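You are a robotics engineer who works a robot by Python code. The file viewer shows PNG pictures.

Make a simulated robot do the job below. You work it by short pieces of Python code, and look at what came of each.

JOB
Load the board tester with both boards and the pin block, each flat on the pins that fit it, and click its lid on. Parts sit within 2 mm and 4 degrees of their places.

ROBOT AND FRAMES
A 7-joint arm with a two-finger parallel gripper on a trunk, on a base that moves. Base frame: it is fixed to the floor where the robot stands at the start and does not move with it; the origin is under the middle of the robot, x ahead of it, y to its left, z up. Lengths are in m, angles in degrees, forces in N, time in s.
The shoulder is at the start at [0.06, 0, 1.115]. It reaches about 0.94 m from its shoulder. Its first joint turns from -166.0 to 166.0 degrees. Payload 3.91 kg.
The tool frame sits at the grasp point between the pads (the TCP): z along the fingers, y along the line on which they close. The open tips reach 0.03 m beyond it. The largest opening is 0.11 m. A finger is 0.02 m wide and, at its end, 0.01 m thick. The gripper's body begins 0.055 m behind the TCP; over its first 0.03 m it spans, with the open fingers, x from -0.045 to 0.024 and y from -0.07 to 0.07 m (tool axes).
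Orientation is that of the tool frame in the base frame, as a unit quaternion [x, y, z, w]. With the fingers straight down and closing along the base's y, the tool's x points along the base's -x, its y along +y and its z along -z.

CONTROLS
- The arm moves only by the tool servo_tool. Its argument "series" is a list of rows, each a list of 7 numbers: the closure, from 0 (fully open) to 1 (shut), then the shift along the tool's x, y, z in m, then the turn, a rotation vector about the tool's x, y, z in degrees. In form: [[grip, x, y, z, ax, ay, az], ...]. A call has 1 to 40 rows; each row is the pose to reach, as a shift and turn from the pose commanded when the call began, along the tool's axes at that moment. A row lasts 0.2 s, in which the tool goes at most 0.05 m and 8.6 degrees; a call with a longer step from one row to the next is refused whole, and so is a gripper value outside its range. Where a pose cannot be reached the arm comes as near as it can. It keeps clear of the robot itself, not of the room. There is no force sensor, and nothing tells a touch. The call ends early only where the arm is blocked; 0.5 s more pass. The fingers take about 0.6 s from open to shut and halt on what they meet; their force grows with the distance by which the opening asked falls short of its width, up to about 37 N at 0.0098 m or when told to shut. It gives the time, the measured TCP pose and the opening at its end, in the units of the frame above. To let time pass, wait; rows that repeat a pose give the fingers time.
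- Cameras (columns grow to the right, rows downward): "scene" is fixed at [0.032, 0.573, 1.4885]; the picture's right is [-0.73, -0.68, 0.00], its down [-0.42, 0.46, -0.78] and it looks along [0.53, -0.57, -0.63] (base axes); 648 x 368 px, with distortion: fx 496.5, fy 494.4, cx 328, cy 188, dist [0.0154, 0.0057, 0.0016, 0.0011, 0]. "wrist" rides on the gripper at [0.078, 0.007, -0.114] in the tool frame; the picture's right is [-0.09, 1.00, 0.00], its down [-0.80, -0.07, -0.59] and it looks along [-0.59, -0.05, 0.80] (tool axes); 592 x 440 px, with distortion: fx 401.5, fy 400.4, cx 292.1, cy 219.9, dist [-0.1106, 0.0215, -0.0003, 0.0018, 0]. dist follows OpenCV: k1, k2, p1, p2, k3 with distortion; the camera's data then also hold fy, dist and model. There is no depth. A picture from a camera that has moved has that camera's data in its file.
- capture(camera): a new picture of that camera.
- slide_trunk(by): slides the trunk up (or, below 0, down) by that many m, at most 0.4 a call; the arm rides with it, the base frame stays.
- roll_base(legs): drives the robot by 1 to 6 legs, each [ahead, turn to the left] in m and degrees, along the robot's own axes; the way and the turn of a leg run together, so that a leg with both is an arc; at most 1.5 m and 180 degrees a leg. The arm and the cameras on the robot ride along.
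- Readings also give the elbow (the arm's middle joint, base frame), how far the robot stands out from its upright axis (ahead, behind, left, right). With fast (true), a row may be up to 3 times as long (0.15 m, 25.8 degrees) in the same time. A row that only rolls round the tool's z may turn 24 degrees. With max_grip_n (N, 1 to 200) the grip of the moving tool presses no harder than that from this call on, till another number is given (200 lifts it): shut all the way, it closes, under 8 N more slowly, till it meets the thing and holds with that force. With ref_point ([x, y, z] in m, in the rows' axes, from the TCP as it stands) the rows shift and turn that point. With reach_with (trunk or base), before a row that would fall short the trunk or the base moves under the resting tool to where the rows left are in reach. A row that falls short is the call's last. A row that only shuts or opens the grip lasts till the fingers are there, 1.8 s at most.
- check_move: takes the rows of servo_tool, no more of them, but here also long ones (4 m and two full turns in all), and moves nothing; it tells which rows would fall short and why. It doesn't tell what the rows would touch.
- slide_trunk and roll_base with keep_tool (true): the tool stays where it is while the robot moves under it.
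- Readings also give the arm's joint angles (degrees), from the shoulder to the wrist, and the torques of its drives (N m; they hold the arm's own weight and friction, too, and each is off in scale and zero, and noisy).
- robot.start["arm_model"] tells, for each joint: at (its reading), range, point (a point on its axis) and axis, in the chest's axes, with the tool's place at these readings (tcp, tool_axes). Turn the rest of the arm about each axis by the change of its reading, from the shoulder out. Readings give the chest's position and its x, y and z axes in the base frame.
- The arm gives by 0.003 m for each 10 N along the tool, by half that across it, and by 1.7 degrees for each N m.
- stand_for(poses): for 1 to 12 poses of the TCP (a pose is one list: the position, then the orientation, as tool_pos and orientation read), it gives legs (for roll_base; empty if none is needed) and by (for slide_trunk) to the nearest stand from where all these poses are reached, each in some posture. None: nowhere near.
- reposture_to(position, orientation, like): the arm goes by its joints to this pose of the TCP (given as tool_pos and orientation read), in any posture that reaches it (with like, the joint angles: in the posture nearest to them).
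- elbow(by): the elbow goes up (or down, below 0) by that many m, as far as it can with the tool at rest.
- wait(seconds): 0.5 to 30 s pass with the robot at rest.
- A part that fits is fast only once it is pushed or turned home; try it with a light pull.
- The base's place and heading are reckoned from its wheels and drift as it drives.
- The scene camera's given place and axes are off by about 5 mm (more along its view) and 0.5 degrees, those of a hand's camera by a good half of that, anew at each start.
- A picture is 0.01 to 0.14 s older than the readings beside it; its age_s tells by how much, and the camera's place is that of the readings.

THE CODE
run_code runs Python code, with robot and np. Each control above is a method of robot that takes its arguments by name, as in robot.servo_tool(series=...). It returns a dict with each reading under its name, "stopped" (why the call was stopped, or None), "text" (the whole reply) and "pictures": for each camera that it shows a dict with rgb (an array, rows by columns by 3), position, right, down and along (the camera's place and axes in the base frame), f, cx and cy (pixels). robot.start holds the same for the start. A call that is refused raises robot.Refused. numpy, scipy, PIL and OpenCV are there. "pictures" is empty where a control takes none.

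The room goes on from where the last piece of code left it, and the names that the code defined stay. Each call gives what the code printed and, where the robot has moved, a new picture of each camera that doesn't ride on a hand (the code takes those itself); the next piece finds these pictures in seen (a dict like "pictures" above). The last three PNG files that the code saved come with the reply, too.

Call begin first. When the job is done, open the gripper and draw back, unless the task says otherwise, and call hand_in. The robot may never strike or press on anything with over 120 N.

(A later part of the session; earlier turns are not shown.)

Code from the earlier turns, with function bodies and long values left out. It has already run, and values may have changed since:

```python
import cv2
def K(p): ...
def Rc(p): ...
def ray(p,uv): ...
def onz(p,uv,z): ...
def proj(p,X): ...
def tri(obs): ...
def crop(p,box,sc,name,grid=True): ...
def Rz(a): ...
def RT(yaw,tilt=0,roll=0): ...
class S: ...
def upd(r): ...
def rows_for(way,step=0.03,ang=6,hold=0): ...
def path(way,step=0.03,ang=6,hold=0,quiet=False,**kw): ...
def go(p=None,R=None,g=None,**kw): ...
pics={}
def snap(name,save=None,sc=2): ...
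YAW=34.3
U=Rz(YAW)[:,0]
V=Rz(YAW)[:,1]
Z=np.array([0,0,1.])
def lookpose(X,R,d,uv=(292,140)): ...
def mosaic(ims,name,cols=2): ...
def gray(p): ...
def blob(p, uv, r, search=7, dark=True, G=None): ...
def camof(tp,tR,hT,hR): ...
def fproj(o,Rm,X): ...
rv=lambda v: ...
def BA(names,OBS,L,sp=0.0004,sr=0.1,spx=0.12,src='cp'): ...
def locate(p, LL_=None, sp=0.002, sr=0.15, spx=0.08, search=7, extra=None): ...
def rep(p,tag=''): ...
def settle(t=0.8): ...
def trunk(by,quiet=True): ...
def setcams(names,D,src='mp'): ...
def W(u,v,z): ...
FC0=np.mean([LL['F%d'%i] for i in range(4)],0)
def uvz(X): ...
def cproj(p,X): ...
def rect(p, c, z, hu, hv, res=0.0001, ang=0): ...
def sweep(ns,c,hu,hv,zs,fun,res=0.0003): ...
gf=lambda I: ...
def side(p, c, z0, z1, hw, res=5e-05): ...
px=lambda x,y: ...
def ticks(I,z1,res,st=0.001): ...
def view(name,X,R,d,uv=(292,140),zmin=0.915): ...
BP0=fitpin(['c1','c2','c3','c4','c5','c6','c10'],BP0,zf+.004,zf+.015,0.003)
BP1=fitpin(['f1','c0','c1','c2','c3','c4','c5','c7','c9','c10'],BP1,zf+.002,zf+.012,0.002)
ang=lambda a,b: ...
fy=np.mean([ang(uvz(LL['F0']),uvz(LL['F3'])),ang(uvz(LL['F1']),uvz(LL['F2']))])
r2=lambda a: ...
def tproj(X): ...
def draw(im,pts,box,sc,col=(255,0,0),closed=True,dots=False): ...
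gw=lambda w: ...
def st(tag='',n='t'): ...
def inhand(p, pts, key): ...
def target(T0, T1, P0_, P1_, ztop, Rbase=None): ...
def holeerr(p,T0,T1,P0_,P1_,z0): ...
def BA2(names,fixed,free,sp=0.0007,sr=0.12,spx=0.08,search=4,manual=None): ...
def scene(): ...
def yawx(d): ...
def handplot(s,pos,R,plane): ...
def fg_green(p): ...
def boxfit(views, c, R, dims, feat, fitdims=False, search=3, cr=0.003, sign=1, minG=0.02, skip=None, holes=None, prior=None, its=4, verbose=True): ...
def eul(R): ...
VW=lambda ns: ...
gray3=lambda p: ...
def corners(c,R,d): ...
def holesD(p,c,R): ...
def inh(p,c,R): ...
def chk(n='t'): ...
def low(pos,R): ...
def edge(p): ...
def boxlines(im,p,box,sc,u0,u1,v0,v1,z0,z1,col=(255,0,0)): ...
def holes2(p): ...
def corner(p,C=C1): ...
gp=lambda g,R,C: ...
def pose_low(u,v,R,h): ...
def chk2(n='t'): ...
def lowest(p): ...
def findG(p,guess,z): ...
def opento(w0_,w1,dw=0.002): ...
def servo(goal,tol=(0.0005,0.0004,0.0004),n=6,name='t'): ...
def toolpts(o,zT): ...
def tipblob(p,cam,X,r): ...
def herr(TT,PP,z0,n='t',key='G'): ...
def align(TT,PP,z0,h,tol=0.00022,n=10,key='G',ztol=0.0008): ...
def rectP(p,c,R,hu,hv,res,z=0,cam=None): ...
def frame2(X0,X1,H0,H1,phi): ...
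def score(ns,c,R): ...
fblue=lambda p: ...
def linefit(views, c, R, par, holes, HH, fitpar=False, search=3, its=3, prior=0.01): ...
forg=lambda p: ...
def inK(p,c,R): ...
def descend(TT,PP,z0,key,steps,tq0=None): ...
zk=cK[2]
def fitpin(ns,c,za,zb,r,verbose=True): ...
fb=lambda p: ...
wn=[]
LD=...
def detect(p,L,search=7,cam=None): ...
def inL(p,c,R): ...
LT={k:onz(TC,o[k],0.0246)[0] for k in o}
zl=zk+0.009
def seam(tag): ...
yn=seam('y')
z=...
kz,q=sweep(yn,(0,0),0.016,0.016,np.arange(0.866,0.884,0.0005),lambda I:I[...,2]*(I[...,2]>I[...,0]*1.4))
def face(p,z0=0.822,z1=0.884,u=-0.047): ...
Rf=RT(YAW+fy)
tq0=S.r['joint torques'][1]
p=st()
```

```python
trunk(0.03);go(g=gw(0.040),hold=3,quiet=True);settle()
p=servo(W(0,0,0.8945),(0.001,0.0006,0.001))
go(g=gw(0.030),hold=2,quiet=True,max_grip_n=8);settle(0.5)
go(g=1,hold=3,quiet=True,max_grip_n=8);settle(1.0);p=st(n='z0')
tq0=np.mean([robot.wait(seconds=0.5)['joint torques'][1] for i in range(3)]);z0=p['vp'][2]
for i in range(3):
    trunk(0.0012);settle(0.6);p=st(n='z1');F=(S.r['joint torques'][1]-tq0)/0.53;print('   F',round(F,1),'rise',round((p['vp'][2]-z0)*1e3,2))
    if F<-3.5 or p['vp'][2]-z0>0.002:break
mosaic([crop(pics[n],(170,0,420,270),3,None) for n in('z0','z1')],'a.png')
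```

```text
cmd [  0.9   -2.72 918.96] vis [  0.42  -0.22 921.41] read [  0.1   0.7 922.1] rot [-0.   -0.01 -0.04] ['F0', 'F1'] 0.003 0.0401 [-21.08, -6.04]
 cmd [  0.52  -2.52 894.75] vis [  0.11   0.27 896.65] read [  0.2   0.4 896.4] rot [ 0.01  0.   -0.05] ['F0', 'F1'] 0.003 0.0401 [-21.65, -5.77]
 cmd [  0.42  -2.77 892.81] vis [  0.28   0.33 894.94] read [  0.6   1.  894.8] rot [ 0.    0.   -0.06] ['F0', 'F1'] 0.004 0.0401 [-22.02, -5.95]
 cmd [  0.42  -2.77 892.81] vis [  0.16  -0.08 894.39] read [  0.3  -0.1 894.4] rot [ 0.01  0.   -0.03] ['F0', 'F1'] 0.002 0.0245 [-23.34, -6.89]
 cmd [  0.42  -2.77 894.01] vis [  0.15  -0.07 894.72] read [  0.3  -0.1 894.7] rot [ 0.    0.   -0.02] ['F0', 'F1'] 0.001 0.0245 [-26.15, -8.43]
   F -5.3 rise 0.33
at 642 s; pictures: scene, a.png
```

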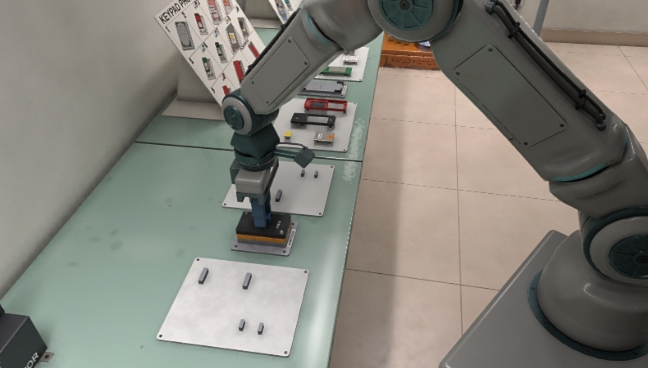

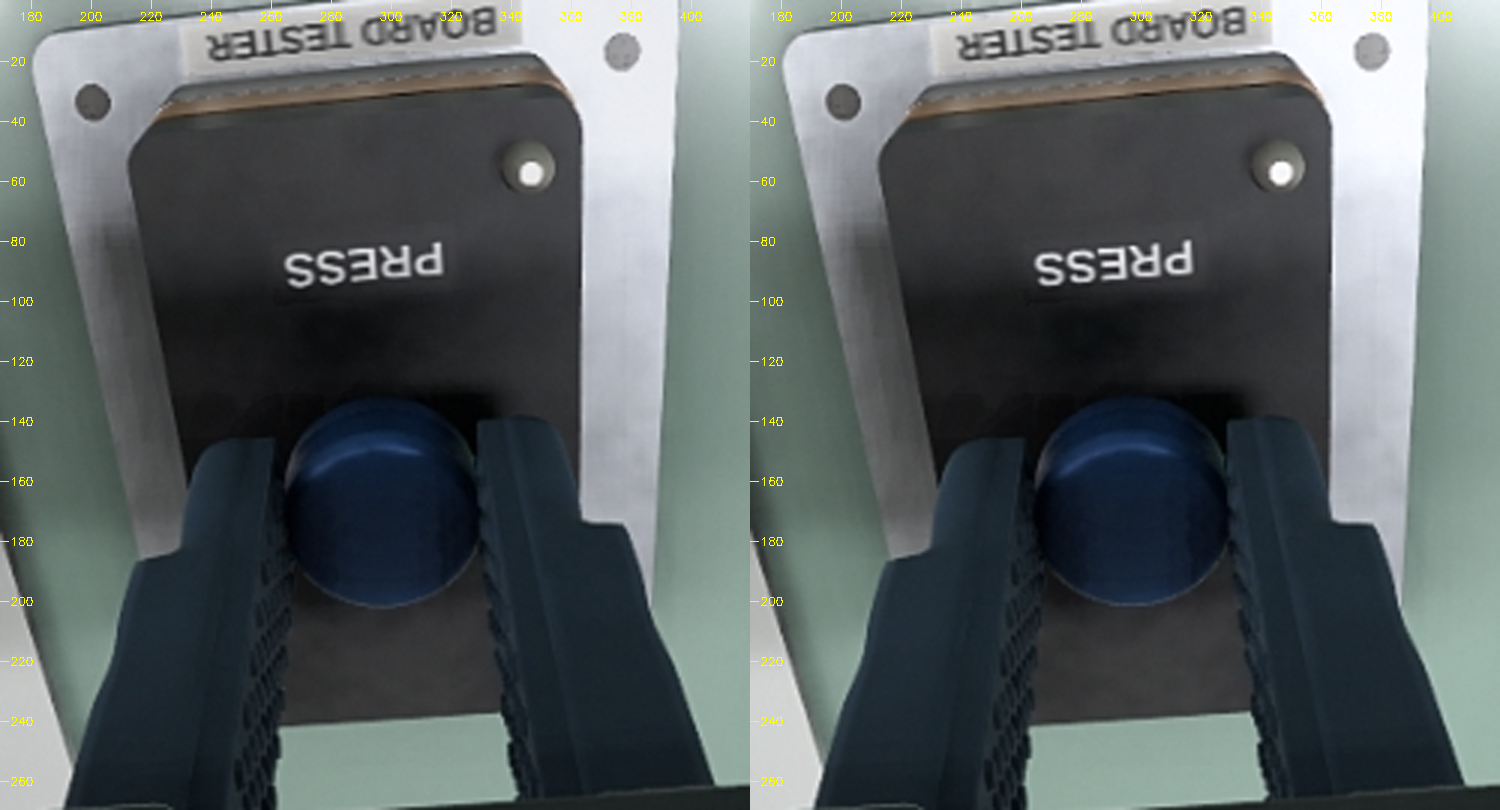

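```python
trunk(-0.0018);settle(0.5);opento(0.022,0.040)
go(S.cp+Z*0.022,step=0.008,quiet=True);go(g=1,hold=3,quiet=True,max_grip_n=20);settle()
p=servo(W(0,0,0.907),(0.0012,0.0012,0.0012));tq0=S.r['joint torques'][1]
for i in range(6):
    r=trunk(-0.003);settle(0.5);p=st();F=(S.r['joint torques'][1]-tq0)/0.53;print('   F',round(F,1))
    if F>22 or r['stopped']:break
settle(0.5);trunk(0.04);go(g=0,hold=3,quiet=True)
zn=seam('zz')
c,R,_=boxfit(VW(zn[:3]),W(0,0,zl),Rz(YAW+fy),LD,lambda p:-np.log(gray(p)+30),cr=0.005,search=2);print(uvz(c)*1e3,eul(R),'expected z',zl,'yaw',fy)
mosaic([face(pics['zz0']),crop(pics['zz1'],(190,40,400,240),3,None,False)],'a.png')
go(W(-0.12,-0.03,1.06),RT(YAW),quiet=True);settle();p=st();crop(p,(0,0,592,300),2,'b.png');print(S.r['text'])
```

```text
cmd [  0.42  -2.77 914.21] vis [  1.32   0.53 916.08] read [  0.3   0.4 915.4] rot [-0.32  0.17 -0.09] ['F0', 'F1', 'F2', 'F3', 'A1', 'B0'] 0.038 0.0 [-21.52, -6.11]
 cmd [ -0.77  -3.24 906.04] vis [ -0.74   0.13 907.53] read [ -1.4   0.8 907.7] rot [-0.28  0.14 -0.1 ] ['F0', 'F1', 'F2', 'F3', 'A1', 'B0'] 0.053 0.0 [-21.69, -6.15]
 cmd [ -0.77  -3.24 903.04] vis [ -0.62   0.09 904.31] read [  0.7   0.4 903.6] rot [-0.19  0.11 -0.08] ['F0', 'F1', 'F2', 'F3'] 0.039 0.0 [-21.29, -5.88]
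   F 0.8
 cmd [ -0.77  -3.24 900.04] vis [ -0.58   0.12 904.02] read [ -0.2  -0.6 904.5] rot [-0.19  0.12 -0.09] ['F0', 'F1', 'F2', 'F3'] 0.039 0.0 [-18.92, -5.04]
   F 5.2
 cmd [ -0.77  -3.24 897.04] vis [ -0.63   0.05 904.01] read [ -0.2  -0.6 904.5] rot [-0.13  0.05 -0.09] ['F0', 'F1', 'F2', 'F3'] 0.052 0.0 [-15.77, -3.88]
   F 11.2
 cmd [ -0.77  -3.24 894.04] vis [ -0.65  -0.01 904.07] read [ -0.3  -0.6 904.5] rot [-0.09 -0.06 -0.09] ['F0', 'F1', 'F2', 'F3'] 0.033 0.0 [-12.67, -2.37]
   F 17.0
 cmd [ -0.77  -3.24 891.04] vis [ -0.68   0.01 904.04] read [ -0.3  -0.6 904.5] rot [-0.11 -0.11 -0.08] ['F0', 'F1', 'F2', 'F3'] 0.025 0.0 [-9.13, -0.86]
   F 23.7
 vis-cmd uvz [-1.31  3.9   1.38] read-cmd [-0.86  2.99  1.33] rot [ 0.05 -0.2  -0.02] ['F0', 'F1', 'F2', 'A1', 'B0'] 0.041
 vis-cmd uvz [-1.28  1.95  1.44] read-cmd [-2.    1.8   1.94] rot [ 0.13  0.02 -0.17] ['F0', 'F1', 'F3', 'A1', 'B0', 'B1'] 0.049
 vis-cmd uvz [0.56 4.16 1.33] read-cmd [1.98 4.25 0.74] rot [-0.08  0.09 -0.05] ['F0', 'F1', 'F2', 'A0', 'A1', 'A2', 'A3'] 0.067
 vis-cmd uvz [-0.31  2.22  1.81] read-cmd [-0.97  2.93  1.03] rot [-0.2  -0.   -0.02] ['F0', 'F1', 'F2', 'F3', 'A1', 'B0'] 0.027
label z 0.8546740077666101 0.8654353825317551
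n 213 med 0.099 dims [94.12 55.82  9.  ]
[  0.2424  -0.0582 854.5584] [-0.47  0.11  0.1 ] expected z 0.854606485496997 yaw -0.4833246737367426
 cmd [-120.  -30. 1060.] vis [-123.06  -28.01 1059.41] read [-123.3  -28.1 1058.8] rot [-0.21 -0.12 -0.03] ['F0', 'F1', 'F2', 'F3', 'A1', 'B0', 'A2', 'A3', 'B2'] 0.053 0.1101 [-12.9, -6.33]
time: 676.8
tool_pos: [0.4986, 0.0566, 1.0588]
orientation: [-0.295, 0.956, -0.001, 0.002]
grip_width: 0.1101
joint angles: [-53.5, 26.5, -57.6, 112.1, 27.0, 55.8, -51.4]
joint torques: [0.38, -12.9, -3.74, -6.33, -0.04, 0.11, -0.03]
elbow: [0.1977, 0.1291, 1.4327]
trunk travel left (down, up): [-0.546, 0.064]
robot x, y, heading: [-0.0029, -0.003, 0.0]
stands out: [0.551, 0.25, 0.258, 0.258]
chest position: [0.0004, 0.0001, 1.1005]
chest axes: [[1.0, 0.0, -0.0001], [0.0, 1.0, -0.0002], [0.0001, 0.0002, 1.0]]
at 677 s; pictures: scene, a.png, b.png
```

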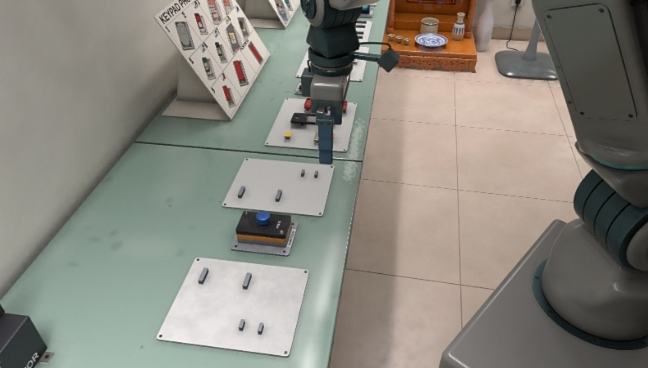

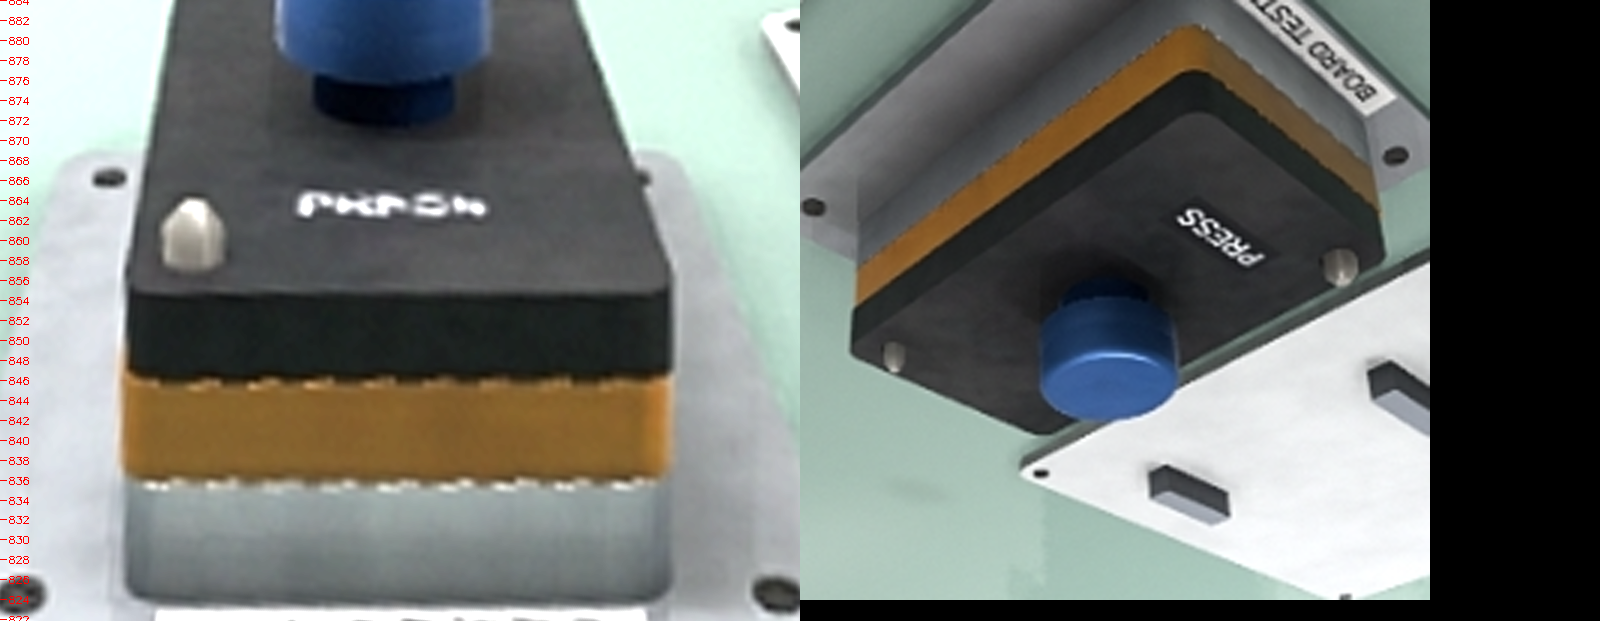

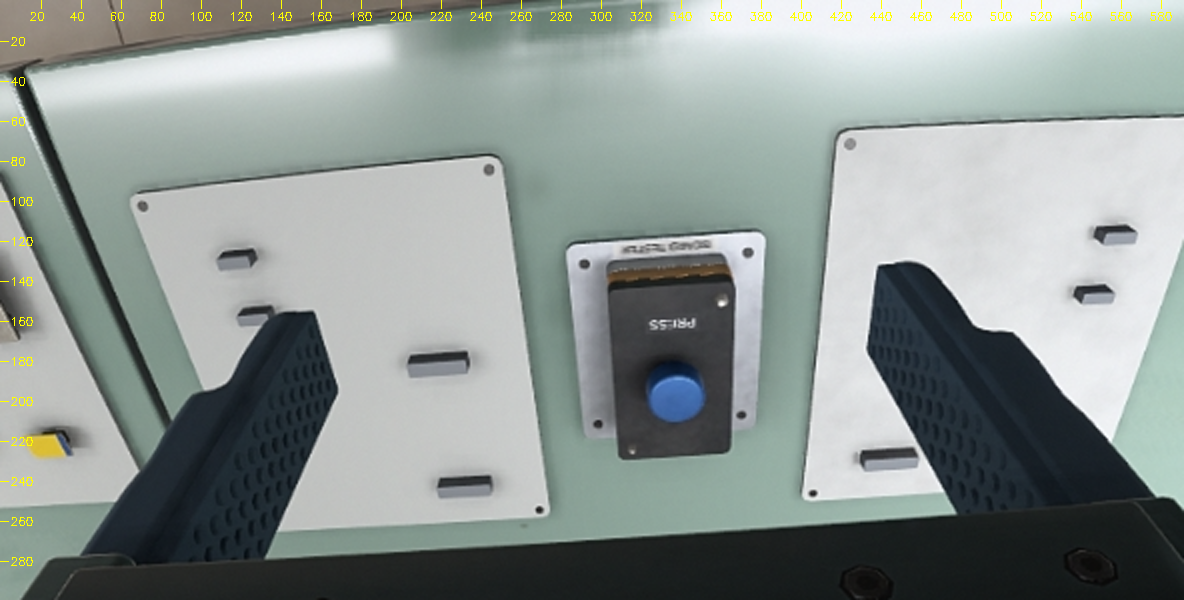

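Request:
hand_in()

```text
Handed in.
```

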